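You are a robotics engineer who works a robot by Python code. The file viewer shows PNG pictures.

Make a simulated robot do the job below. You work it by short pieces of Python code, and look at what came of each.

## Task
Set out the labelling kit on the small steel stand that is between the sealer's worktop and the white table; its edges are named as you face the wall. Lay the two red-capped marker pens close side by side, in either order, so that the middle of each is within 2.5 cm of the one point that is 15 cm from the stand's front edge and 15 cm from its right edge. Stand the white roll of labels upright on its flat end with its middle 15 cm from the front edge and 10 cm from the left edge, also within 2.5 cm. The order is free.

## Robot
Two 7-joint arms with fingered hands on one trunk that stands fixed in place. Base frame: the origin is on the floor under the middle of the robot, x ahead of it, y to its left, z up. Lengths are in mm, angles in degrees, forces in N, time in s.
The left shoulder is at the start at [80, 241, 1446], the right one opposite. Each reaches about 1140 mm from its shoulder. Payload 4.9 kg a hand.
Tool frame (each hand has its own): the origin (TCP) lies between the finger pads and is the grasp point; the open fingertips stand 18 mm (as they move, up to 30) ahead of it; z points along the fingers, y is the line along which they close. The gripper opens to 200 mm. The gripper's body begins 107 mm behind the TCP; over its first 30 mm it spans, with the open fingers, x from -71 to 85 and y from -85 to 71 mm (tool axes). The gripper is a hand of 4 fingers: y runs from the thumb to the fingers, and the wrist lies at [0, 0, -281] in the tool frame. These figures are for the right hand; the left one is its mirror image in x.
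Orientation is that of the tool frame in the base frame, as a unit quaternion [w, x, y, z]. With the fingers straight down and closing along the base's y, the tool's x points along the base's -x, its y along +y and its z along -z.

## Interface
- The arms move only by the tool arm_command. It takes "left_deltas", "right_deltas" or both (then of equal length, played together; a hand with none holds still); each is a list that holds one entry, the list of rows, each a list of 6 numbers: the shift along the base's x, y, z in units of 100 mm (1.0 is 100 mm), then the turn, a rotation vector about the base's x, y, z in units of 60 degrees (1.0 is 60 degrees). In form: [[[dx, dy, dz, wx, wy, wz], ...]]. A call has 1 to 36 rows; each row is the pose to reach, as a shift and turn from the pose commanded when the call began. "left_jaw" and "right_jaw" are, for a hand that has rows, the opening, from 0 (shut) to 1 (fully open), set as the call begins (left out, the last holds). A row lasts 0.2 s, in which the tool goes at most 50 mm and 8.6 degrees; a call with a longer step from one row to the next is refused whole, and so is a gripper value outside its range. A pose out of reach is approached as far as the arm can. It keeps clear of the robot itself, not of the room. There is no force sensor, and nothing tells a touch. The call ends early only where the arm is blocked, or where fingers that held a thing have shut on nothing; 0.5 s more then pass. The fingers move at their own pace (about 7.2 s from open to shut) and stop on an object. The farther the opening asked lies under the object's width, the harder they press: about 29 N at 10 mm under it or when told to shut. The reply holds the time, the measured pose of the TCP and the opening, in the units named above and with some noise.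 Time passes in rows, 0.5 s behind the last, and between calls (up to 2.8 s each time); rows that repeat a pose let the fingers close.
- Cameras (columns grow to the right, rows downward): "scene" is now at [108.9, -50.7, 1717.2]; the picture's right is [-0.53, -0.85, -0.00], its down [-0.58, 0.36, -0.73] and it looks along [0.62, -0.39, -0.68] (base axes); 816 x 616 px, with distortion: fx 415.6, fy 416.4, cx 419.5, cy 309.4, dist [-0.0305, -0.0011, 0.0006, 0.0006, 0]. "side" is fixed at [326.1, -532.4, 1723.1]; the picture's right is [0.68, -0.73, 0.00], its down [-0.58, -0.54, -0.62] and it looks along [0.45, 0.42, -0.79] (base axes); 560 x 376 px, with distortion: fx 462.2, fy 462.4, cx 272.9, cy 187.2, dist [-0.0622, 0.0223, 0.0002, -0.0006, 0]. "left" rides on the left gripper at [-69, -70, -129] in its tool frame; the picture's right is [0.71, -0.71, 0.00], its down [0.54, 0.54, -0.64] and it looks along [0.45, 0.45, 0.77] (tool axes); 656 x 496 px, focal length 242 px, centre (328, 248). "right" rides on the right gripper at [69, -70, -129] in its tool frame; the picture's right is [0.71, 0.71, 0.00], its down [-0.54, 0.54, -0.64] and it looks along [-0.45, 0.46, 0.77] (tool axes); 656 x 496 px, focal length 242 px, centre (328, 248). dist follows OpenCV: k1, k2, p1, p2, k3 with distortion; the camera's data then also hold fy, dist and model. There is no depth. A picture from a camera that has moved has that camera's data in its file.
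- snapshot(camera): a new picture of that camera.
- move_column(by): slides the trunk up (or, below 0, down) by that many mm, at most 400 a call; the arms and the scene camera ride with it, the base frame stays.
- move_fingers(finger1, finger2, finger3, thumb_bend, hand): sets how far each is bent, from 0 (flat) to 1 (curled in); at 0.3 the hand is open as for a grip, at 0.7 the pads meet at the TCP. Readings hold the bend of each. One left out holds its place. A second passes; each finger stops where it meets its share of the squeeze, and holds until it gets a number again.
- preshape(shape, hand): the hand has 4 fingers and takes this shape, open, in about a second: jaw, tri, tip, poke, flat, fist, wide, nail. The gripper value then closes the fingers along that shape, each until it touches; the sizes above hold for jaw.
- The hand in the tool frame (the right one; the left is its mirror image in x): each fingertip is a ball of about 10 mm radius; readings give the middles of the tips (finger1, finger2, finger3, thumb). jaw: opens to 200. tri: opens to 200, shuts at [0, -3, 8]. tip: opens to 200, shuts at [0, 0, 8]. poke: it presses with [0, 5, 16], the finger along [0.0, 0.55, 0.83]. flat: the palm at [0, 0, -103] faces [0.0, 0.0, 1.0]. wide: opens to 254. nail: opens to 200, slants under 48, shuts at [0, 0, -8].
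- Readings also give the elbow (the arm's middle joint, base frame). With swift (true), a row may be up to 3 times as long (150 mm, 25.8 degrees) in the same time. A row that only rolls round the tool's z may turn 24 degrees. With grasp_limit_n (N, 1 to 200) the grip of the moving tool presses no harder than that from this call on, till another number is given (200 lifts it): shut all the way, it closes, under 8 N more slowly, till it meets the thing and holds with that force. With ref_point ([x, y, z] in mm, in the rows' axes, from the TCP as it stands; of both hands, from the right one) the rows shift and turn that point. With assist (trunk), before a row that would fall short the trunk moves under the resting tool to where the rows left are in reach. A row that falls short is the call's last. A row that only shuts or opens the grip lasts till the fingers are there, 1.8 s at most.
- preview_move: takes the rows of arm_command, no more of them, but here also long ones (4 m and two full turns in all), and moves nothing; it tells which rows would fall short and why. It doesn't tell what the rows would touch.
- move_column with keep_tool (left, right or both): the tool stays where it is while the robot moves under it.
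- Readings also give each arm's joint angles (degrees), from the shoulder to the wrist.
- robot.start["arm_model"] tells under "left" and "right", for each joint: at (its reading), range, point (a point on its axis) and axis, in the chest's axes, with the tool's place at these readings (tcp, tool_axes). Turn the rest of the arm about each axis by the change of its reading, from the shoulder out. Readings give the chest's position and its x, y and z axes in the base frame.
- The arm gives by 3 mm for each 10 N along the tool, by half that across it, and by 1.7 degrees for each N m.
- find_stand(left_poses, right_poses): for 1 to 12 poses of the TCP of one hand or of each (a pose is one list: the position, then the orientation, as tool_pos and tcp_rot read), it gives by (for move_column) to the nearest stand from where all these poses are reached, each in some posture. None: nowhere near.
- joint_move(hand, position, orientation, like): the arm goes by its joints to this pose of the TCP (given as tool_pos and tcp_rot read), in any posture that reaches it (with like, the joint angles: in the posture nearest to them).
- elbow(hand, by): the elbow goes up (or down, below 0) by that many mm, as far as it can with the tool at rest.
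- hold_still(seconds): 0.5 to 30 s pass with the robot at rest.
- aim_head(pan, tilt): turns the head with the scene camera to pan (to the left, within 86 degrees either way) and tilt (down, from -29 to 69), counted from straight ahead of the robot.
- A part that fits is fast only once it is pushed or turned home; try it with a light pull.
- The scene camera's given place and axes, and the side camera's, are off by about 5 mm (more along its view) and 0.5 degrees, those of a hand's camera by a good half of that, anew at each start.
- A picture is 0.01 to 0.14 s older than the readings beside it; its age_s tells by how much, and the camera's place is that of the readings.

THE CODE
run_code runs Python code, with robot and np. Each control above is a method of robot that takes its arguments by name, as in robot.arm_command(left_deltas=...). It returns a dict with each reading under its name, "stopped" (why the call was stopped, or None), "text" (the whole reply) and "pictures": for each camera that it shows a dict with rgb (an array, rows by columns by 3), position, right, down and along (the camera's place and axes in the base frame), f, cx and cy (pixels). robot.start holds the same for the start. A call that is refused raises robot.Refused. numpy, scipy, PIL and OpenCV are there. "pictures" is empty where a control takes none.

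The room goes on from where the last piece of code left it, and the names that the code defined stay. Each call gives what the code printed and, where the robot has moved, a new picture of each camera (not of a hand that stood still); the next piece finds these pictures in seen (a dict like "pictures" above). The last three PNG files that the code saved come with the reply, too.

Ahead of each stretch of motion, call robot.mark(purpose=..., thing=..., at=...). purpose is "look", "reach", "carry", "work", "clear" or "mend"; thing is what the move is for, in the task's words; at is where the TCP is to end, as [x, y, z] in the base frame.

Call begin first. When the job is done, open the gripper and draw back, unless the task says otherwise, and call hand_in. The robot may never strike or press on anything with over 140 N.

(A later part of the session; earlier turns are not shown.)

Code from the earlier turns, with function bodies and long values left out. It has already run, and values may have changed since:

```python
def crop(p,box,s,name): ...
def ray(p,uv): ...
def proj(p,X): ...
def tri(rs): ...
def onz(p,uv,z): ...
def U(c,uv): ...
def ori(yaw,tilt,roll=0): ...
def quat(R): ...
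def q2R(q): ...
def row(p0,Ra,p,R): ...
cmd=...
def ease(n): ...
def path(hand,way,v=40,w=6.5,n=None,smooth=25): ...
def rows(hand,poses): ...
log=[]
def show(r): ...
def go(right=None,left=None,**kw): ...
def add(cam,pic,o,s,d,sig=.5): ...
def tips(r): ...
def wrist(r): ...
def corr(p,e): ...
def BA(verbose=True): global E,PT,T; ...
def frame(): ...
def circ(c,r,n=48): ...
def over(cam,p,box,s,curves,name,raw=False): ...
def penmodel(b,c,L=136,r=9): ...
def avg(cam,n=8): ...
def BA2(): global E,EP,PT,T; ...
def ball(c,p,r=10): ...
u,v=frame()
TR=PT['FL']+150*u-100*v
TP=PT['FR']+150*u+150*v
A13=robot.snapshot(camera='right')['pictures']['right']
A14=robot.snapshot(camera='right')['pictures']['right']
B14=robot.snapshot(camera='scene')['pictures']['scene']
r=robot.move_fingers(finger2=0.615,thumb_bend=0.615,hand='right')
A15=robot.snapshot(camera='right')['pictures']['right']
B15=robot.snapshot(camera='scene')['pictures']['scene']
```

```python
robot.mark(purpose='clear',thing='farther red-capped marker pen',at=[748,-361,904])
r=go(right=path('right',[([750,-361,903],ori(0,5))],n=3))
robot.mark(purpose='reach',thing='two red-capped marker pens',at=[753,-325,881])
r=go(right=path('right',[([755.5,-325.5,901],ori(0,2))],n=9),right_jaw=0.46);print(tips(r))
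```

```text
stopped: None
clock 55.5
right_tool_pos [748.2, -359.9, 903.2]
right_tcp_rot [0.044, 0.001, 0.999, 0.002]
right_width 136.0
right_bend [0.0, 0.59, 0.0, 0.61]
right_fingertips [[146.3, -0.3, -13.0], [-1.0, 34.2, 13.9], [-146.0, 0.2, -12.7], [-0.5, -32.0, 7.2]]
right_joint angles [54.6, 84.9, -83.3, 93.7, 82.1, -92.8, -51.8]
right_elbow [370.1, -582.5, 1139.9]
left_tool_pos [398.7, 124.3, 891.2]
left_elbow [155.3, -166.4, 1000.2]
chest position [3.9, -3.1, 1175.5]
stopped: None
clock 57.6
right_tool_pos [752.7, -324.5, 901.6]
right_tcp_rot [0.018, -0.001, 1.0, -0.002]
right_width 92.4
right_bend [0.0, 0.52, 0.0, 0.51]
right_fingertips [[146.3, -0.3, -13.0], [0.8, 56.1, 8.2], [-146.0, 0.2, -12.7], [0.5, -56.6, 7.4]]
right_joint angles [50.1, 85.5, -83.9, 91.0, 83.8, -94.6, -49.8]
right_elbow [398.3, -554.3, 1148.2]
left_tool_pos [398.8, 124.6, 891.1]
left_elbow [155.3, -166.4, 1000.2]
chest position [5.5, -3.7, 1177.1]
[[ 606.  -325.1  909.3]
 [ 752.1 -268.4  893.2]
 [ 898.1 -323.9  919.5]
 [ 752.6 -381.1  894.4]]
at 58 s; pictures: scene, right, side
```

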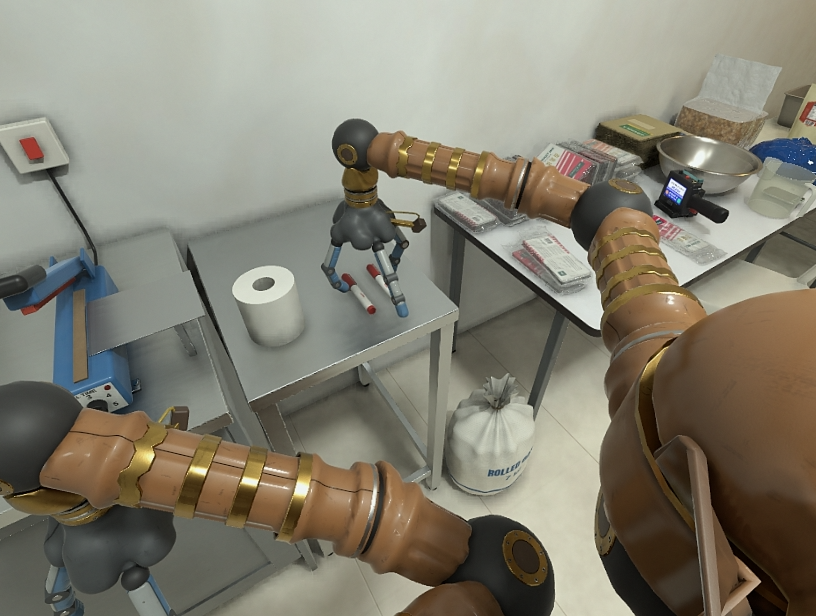

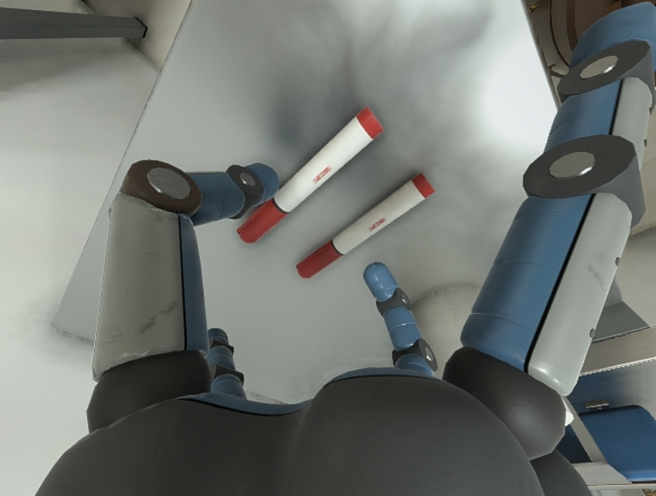

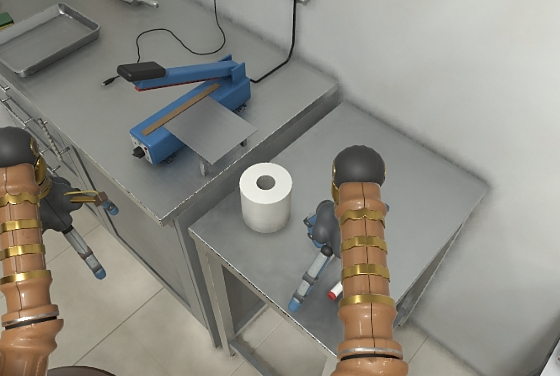

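```python
P16=dict(seen);r16=log[-1]
c=corr(P16['right'],E['right'])
for b,cp in [((427,183),(304,269)),((374.5,120),(246,233))]:
    B=onz(c,b,867.5);C=onz(c,cp,867.5);print(B,C,(B+C)/2,np.degrees(np.arctan2(*(C-B)[[1,0]])))
crop(P16['right'],(210,90,460,320),4,'a.png')
```

```text
[ 685.3 -294.4  867.5] [ 814.8 -295.1  867.5] [ 750.  -294.7  867.5] -0.3402710703237007
[ 687.  -352.3  867.5] [ 817.8 -358.2  867.5] [ 752.4 -355.2  867.5] -2.576341362227886
at 58 s; pictures: a.png
```

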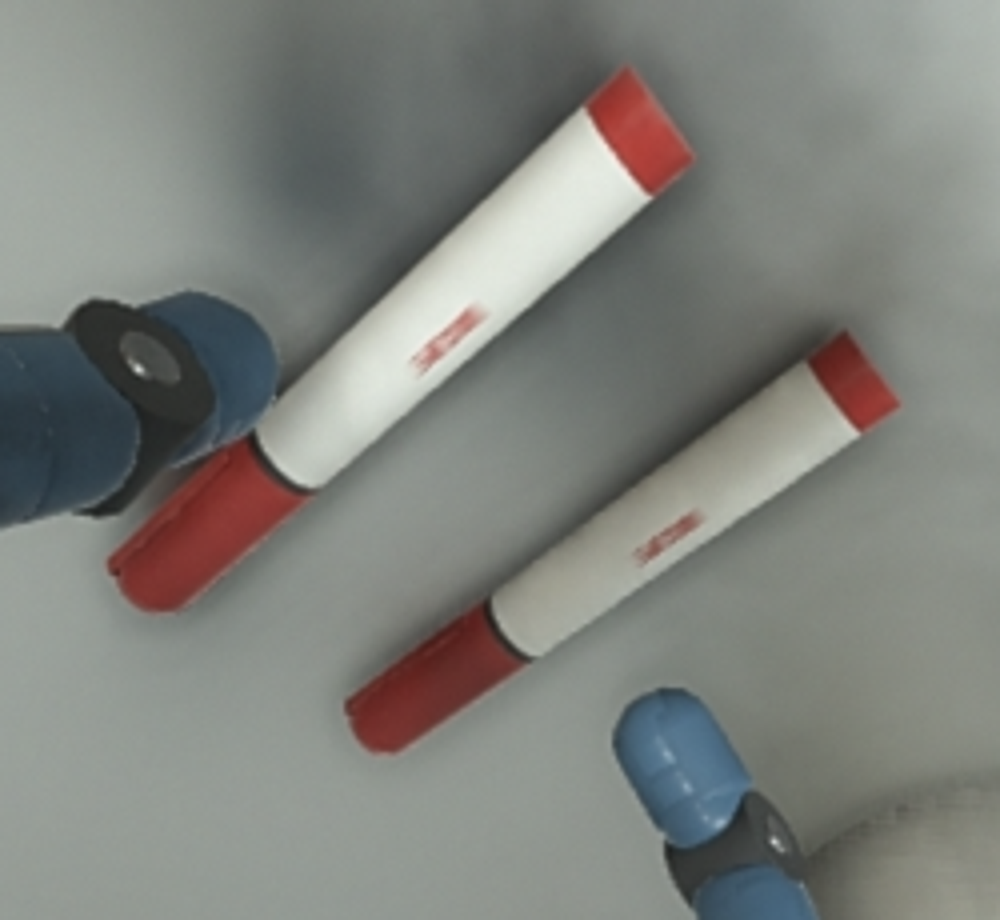

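```python
robot.mark(purpose='reach',thing='two red-capped marker pens',at=[754,-325,881])
r=go(right=path('right',[([757,-325.5,879.5],ori(0,2))],n=4));print(tips(r))
robot.mark(purpose='work',thing='two red-capped marker pens',at=[754,-307,881])
r=go(right=path('right',[([757,-307.5,879.5],ori(0,2))],n=10),right_jaw=0.21,grasp_limit_n=8);print(tips(r))
A17=robot.snapshot(camera='right')['pictures']['right'];crop(A17,(210,100,470,330),4,'a.png')
```

```text
stopped: None
clock 58.8
right_tool_pos [754.4, -325.9, 880.9]
right_tcp_rot [0.018, -0.001, 1.0, -0.002]
right_width 92.4
right_bend [0.0, 0.52, 0.0, 0.51]
right_fingertips [[146.3, -0.3, -13.0], [0.8, 56.1, 8.2], [-146.0, 0.2, -12.7], [0.5, -56.6, 7.4]]
right_joint angles [49.9, 83.9, -84.9, 90.5, 82.2, -93.6, -50.1]
right_elbow [398.9, -552.1, 1133.5]
left_tool_pos [398.7, 124.4, 891.2]
left_elbow [155.3, -166.4, 1000.2]
chest position [5.5, -3.9, 1177.1]
[[ 607.7 -326.5  888.6]
 [ 753.8 -269.8  872.5]
 [ 899.8 -325.3  898.8]
 [ 754.3 -382.5  873.7]]
stopped: None
clock 62.7
right_tool_pos [753.9, -308.4, 881.4]
right_tcp_rot [0.018, -0.001, 1.0, -0.002]
right_width 40.9
right_bend [0.0, 0.62, 0.0, 0.62]
right_fingertips [[142.8, 0.0, -11.3], [-0.2, 30.4, 8.3], [-143.1, 0.0, -10.5], [-0.2, -29.8, 8.2]]
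right_joint angles [48.6, 84.2, -85.2, 91.0, 82.5, -93.4, -48.3]
right_elbow [402.8, -548.6, 1138.2]
left_tool_pos [398.6, 124.5, 891.1]
left_elbow [155.3, -166.4, 1000.2]
chest position [4.8, -2.9, 1175.3]
[[ 610.8 -308.7  887.6]
 [ 754.3 -278.   873. ]
 [ 896.5 -308.1  897. ]
 [ 754.5 -338.2  873.3]]
at 63 s; pictures: scene, right, side, a.png
```

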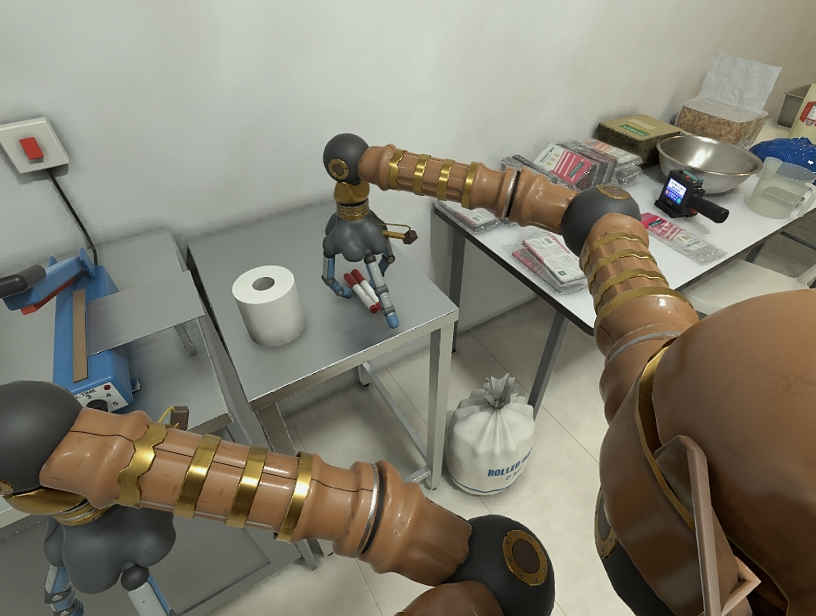

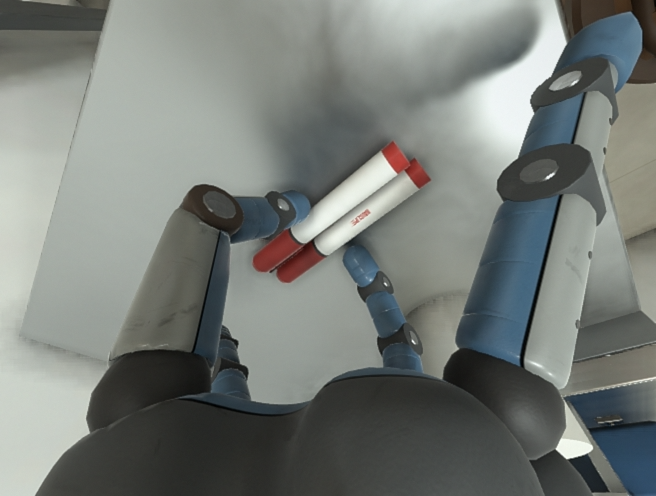

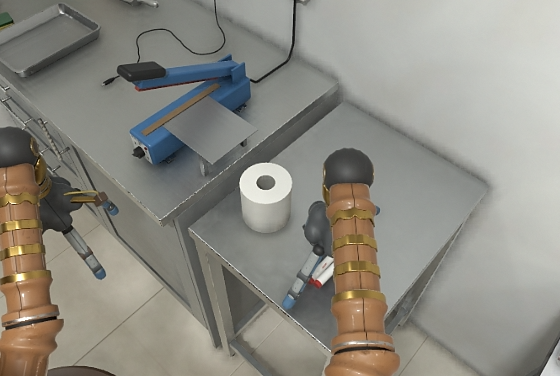

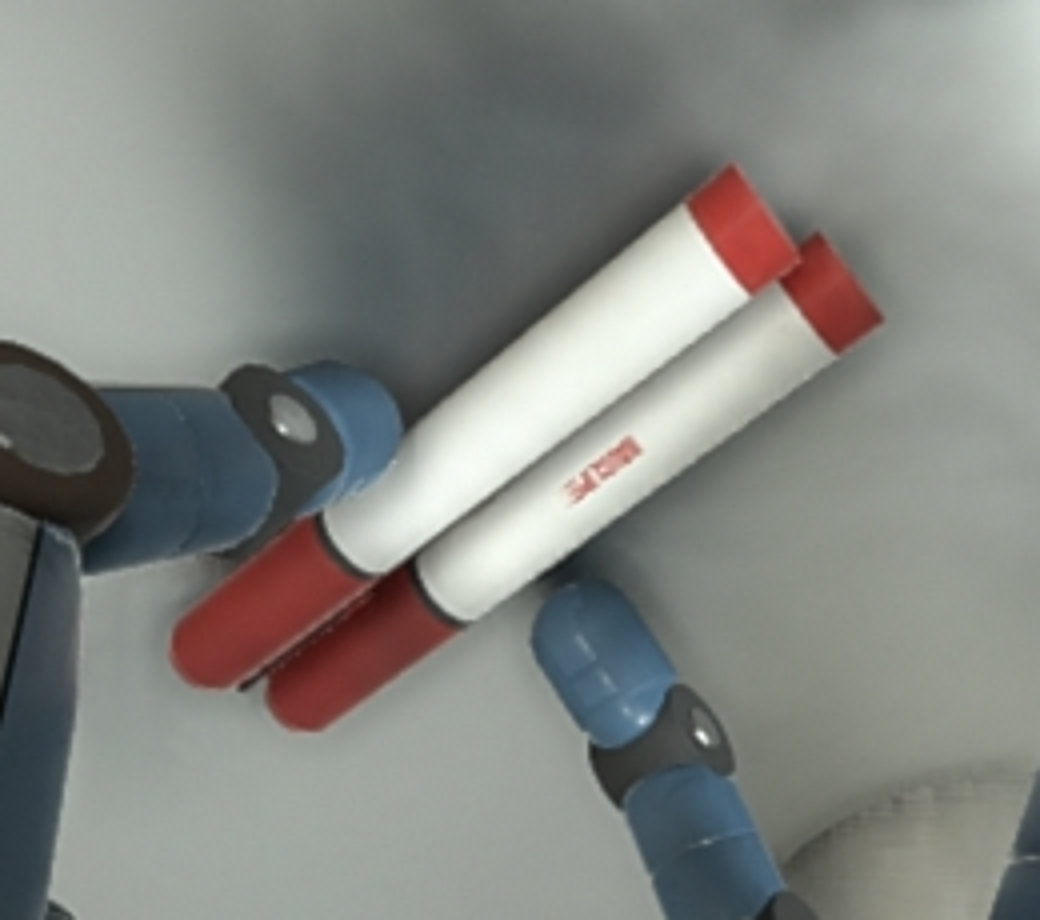

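```python
robot.mark(purpose='clear',thing='two red-capped marker pens',at=[700,-530,1030])
RP=[tuple(cmd['right'])]*2+path('right',[([757,-307.5,935],ori(0,2)),([700,-530,1030],ori(0,5))],v=30,smooth=20)
pv=robot.preview_move(right_deltas=rows('right',RP))['text'];print(pv)
assert pv.startswith('every')
r=go(right=RP,right_jaw=0.7)
```

```text
every row is in reach
right fingertips at the last pose, as now bent (base frame): [[554.0, -530.0, 1030.0], [698.0, -499.0, 1024.0], [839.0, -529.0, 1055.0], [698.0, -560.0, 1024.0]]
stopped: None
clock 67.7
right_tool_pos [695.8, -529.5, 1032.4]
right_tcp_rot [0.042, -0.003, 0.999, -0.002]
right_width 138.9
right_bend [0.0, 0.42, 0.0, 0.43]
right_fingertips [[142.8, 0.0, -11.3], [0.5, 78.7, 8.2], [-143.1, 0.0, -10.5], [-0.1, -78.7, 8.7]]
right_joint angles [67.8, 92.1, -74.4, 89.8, 89.8, -101.0, -68.3]
right_elbow [285.0, -638.6, 1203.7]
left_tool_pos [398.7, 124.5, 891.1]
left_elbow [158.2, -163.6, 1000.6]
chest position [4.5, -3.9, 1176.5]
at 68 s; pictures: scene, right, side
```

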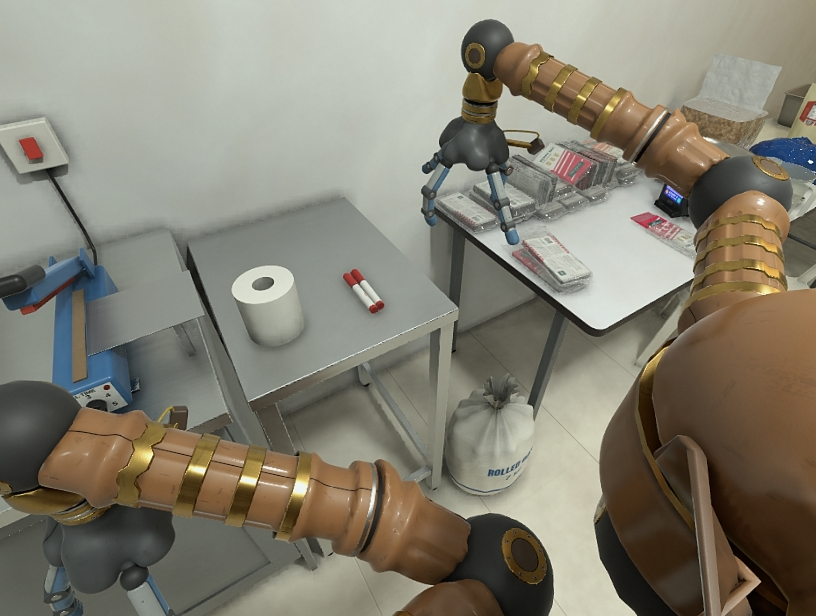

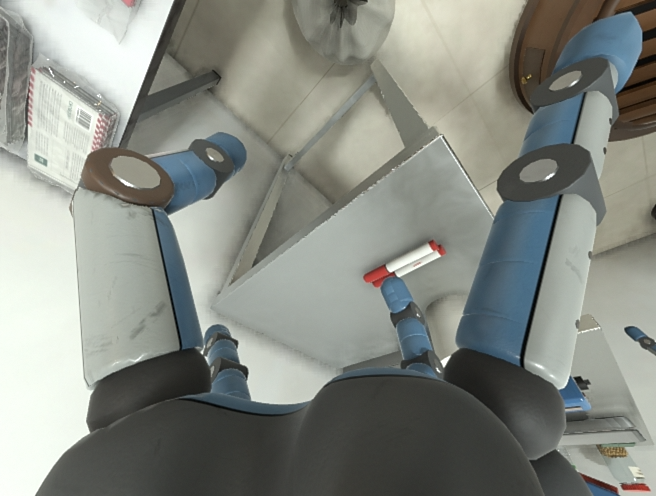

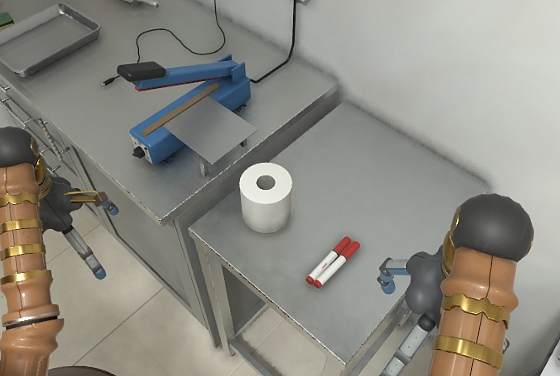

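```python
PF=dict(seen)
cs=corr(PF['scene'],E['scene']);cd=corr(PF['side'],E['side'])
def t2(a,b):return tri([ray(cs,a),ray(cd,b)])[0]
ro=t2((263,283.5),(265.5,182.5));print('roll front,left',(ro-PT['FL'])@u,(PT['FL']-ro)@v,ro)
cv=[circ(TP+[0,0,9],25),circ(TR+[0,0,111.5],55.5),circ(TR,55.5)]+[np.linspace(PT[a],PT[b],25) for a,b in [('FR','FL'),('FL','BL'),('FR','BR')]]
for b,cp in [(t2((371.5,309.5),(308.5,279.5)),t2((346,275.5),(347,239))),(t2((379.5,305.5),(316,285.5)),t2((354,271.5),(356,244.5)))]:
    m=(b+cp)/2;print('pen front,right',(m-PT['FR'])@u,(m-PT['FR'])@v,'off',np.linalg.norm((m-TP)[:2]),m);cv.append(np.array([b,m,cp]))
over('scene',PF['scene'],(200,240,470,420),4,cv,'a.png');over('side',PF['side'],(175,150,425,376),4,cv,'b.png')
```

```text
roll front,left 148.2738395575872 100.35882522738109 [ 752.6 -117.7  967.1]
pen front,right 146.1853454870474 158.29615205787624 off 9.13114056515367 [ 750.7 -298.6  866.5]
pen front,right 147.8036062121411 137.5502619686177 off 12.641998367401836 [ 752.3 -319.3  866.8]
at 68 s; pictures: a.png, b.png
```

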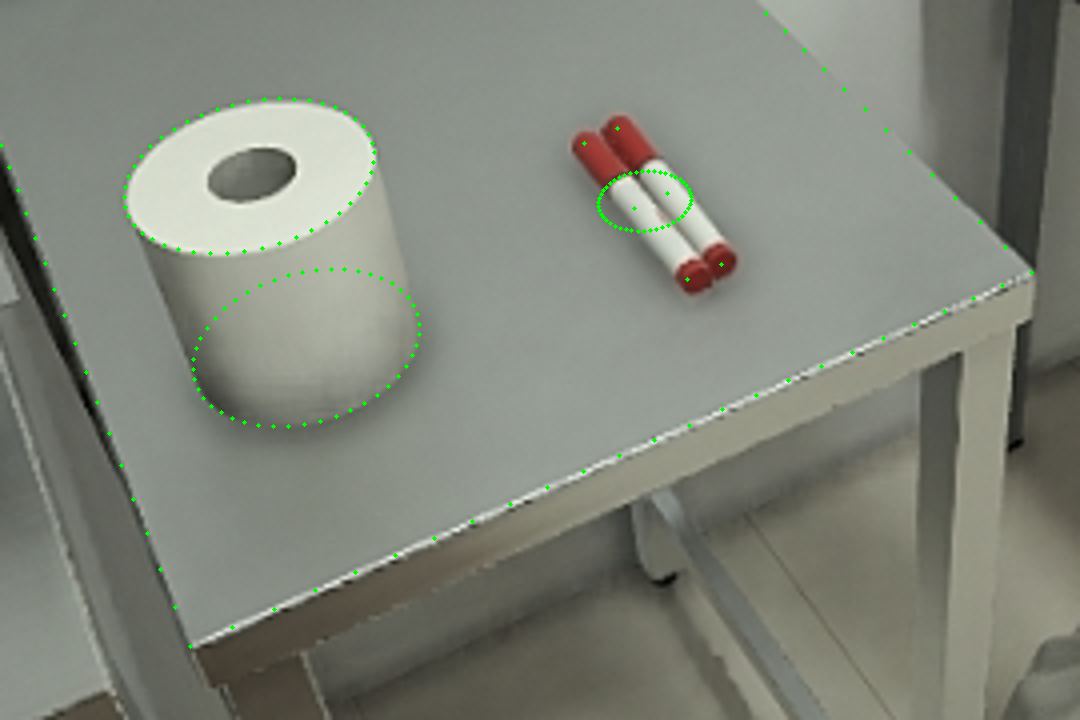

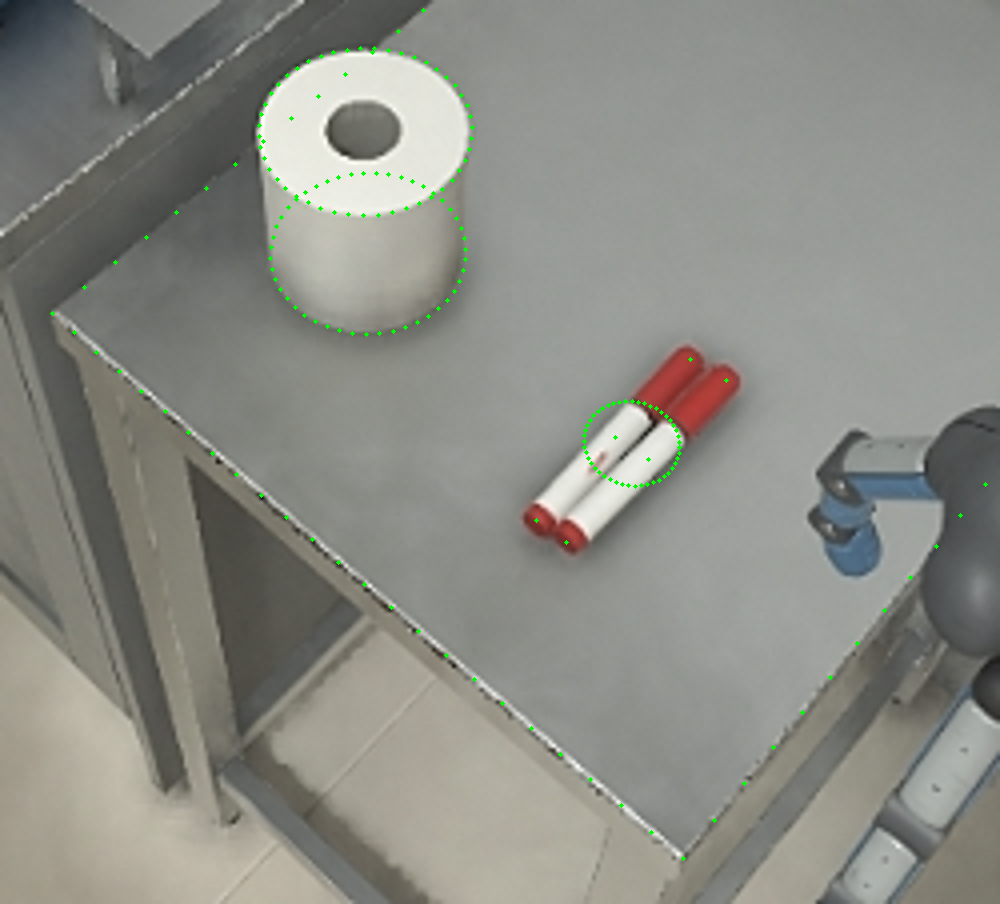

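Request:
hand_in()

```text
Handed in.
```

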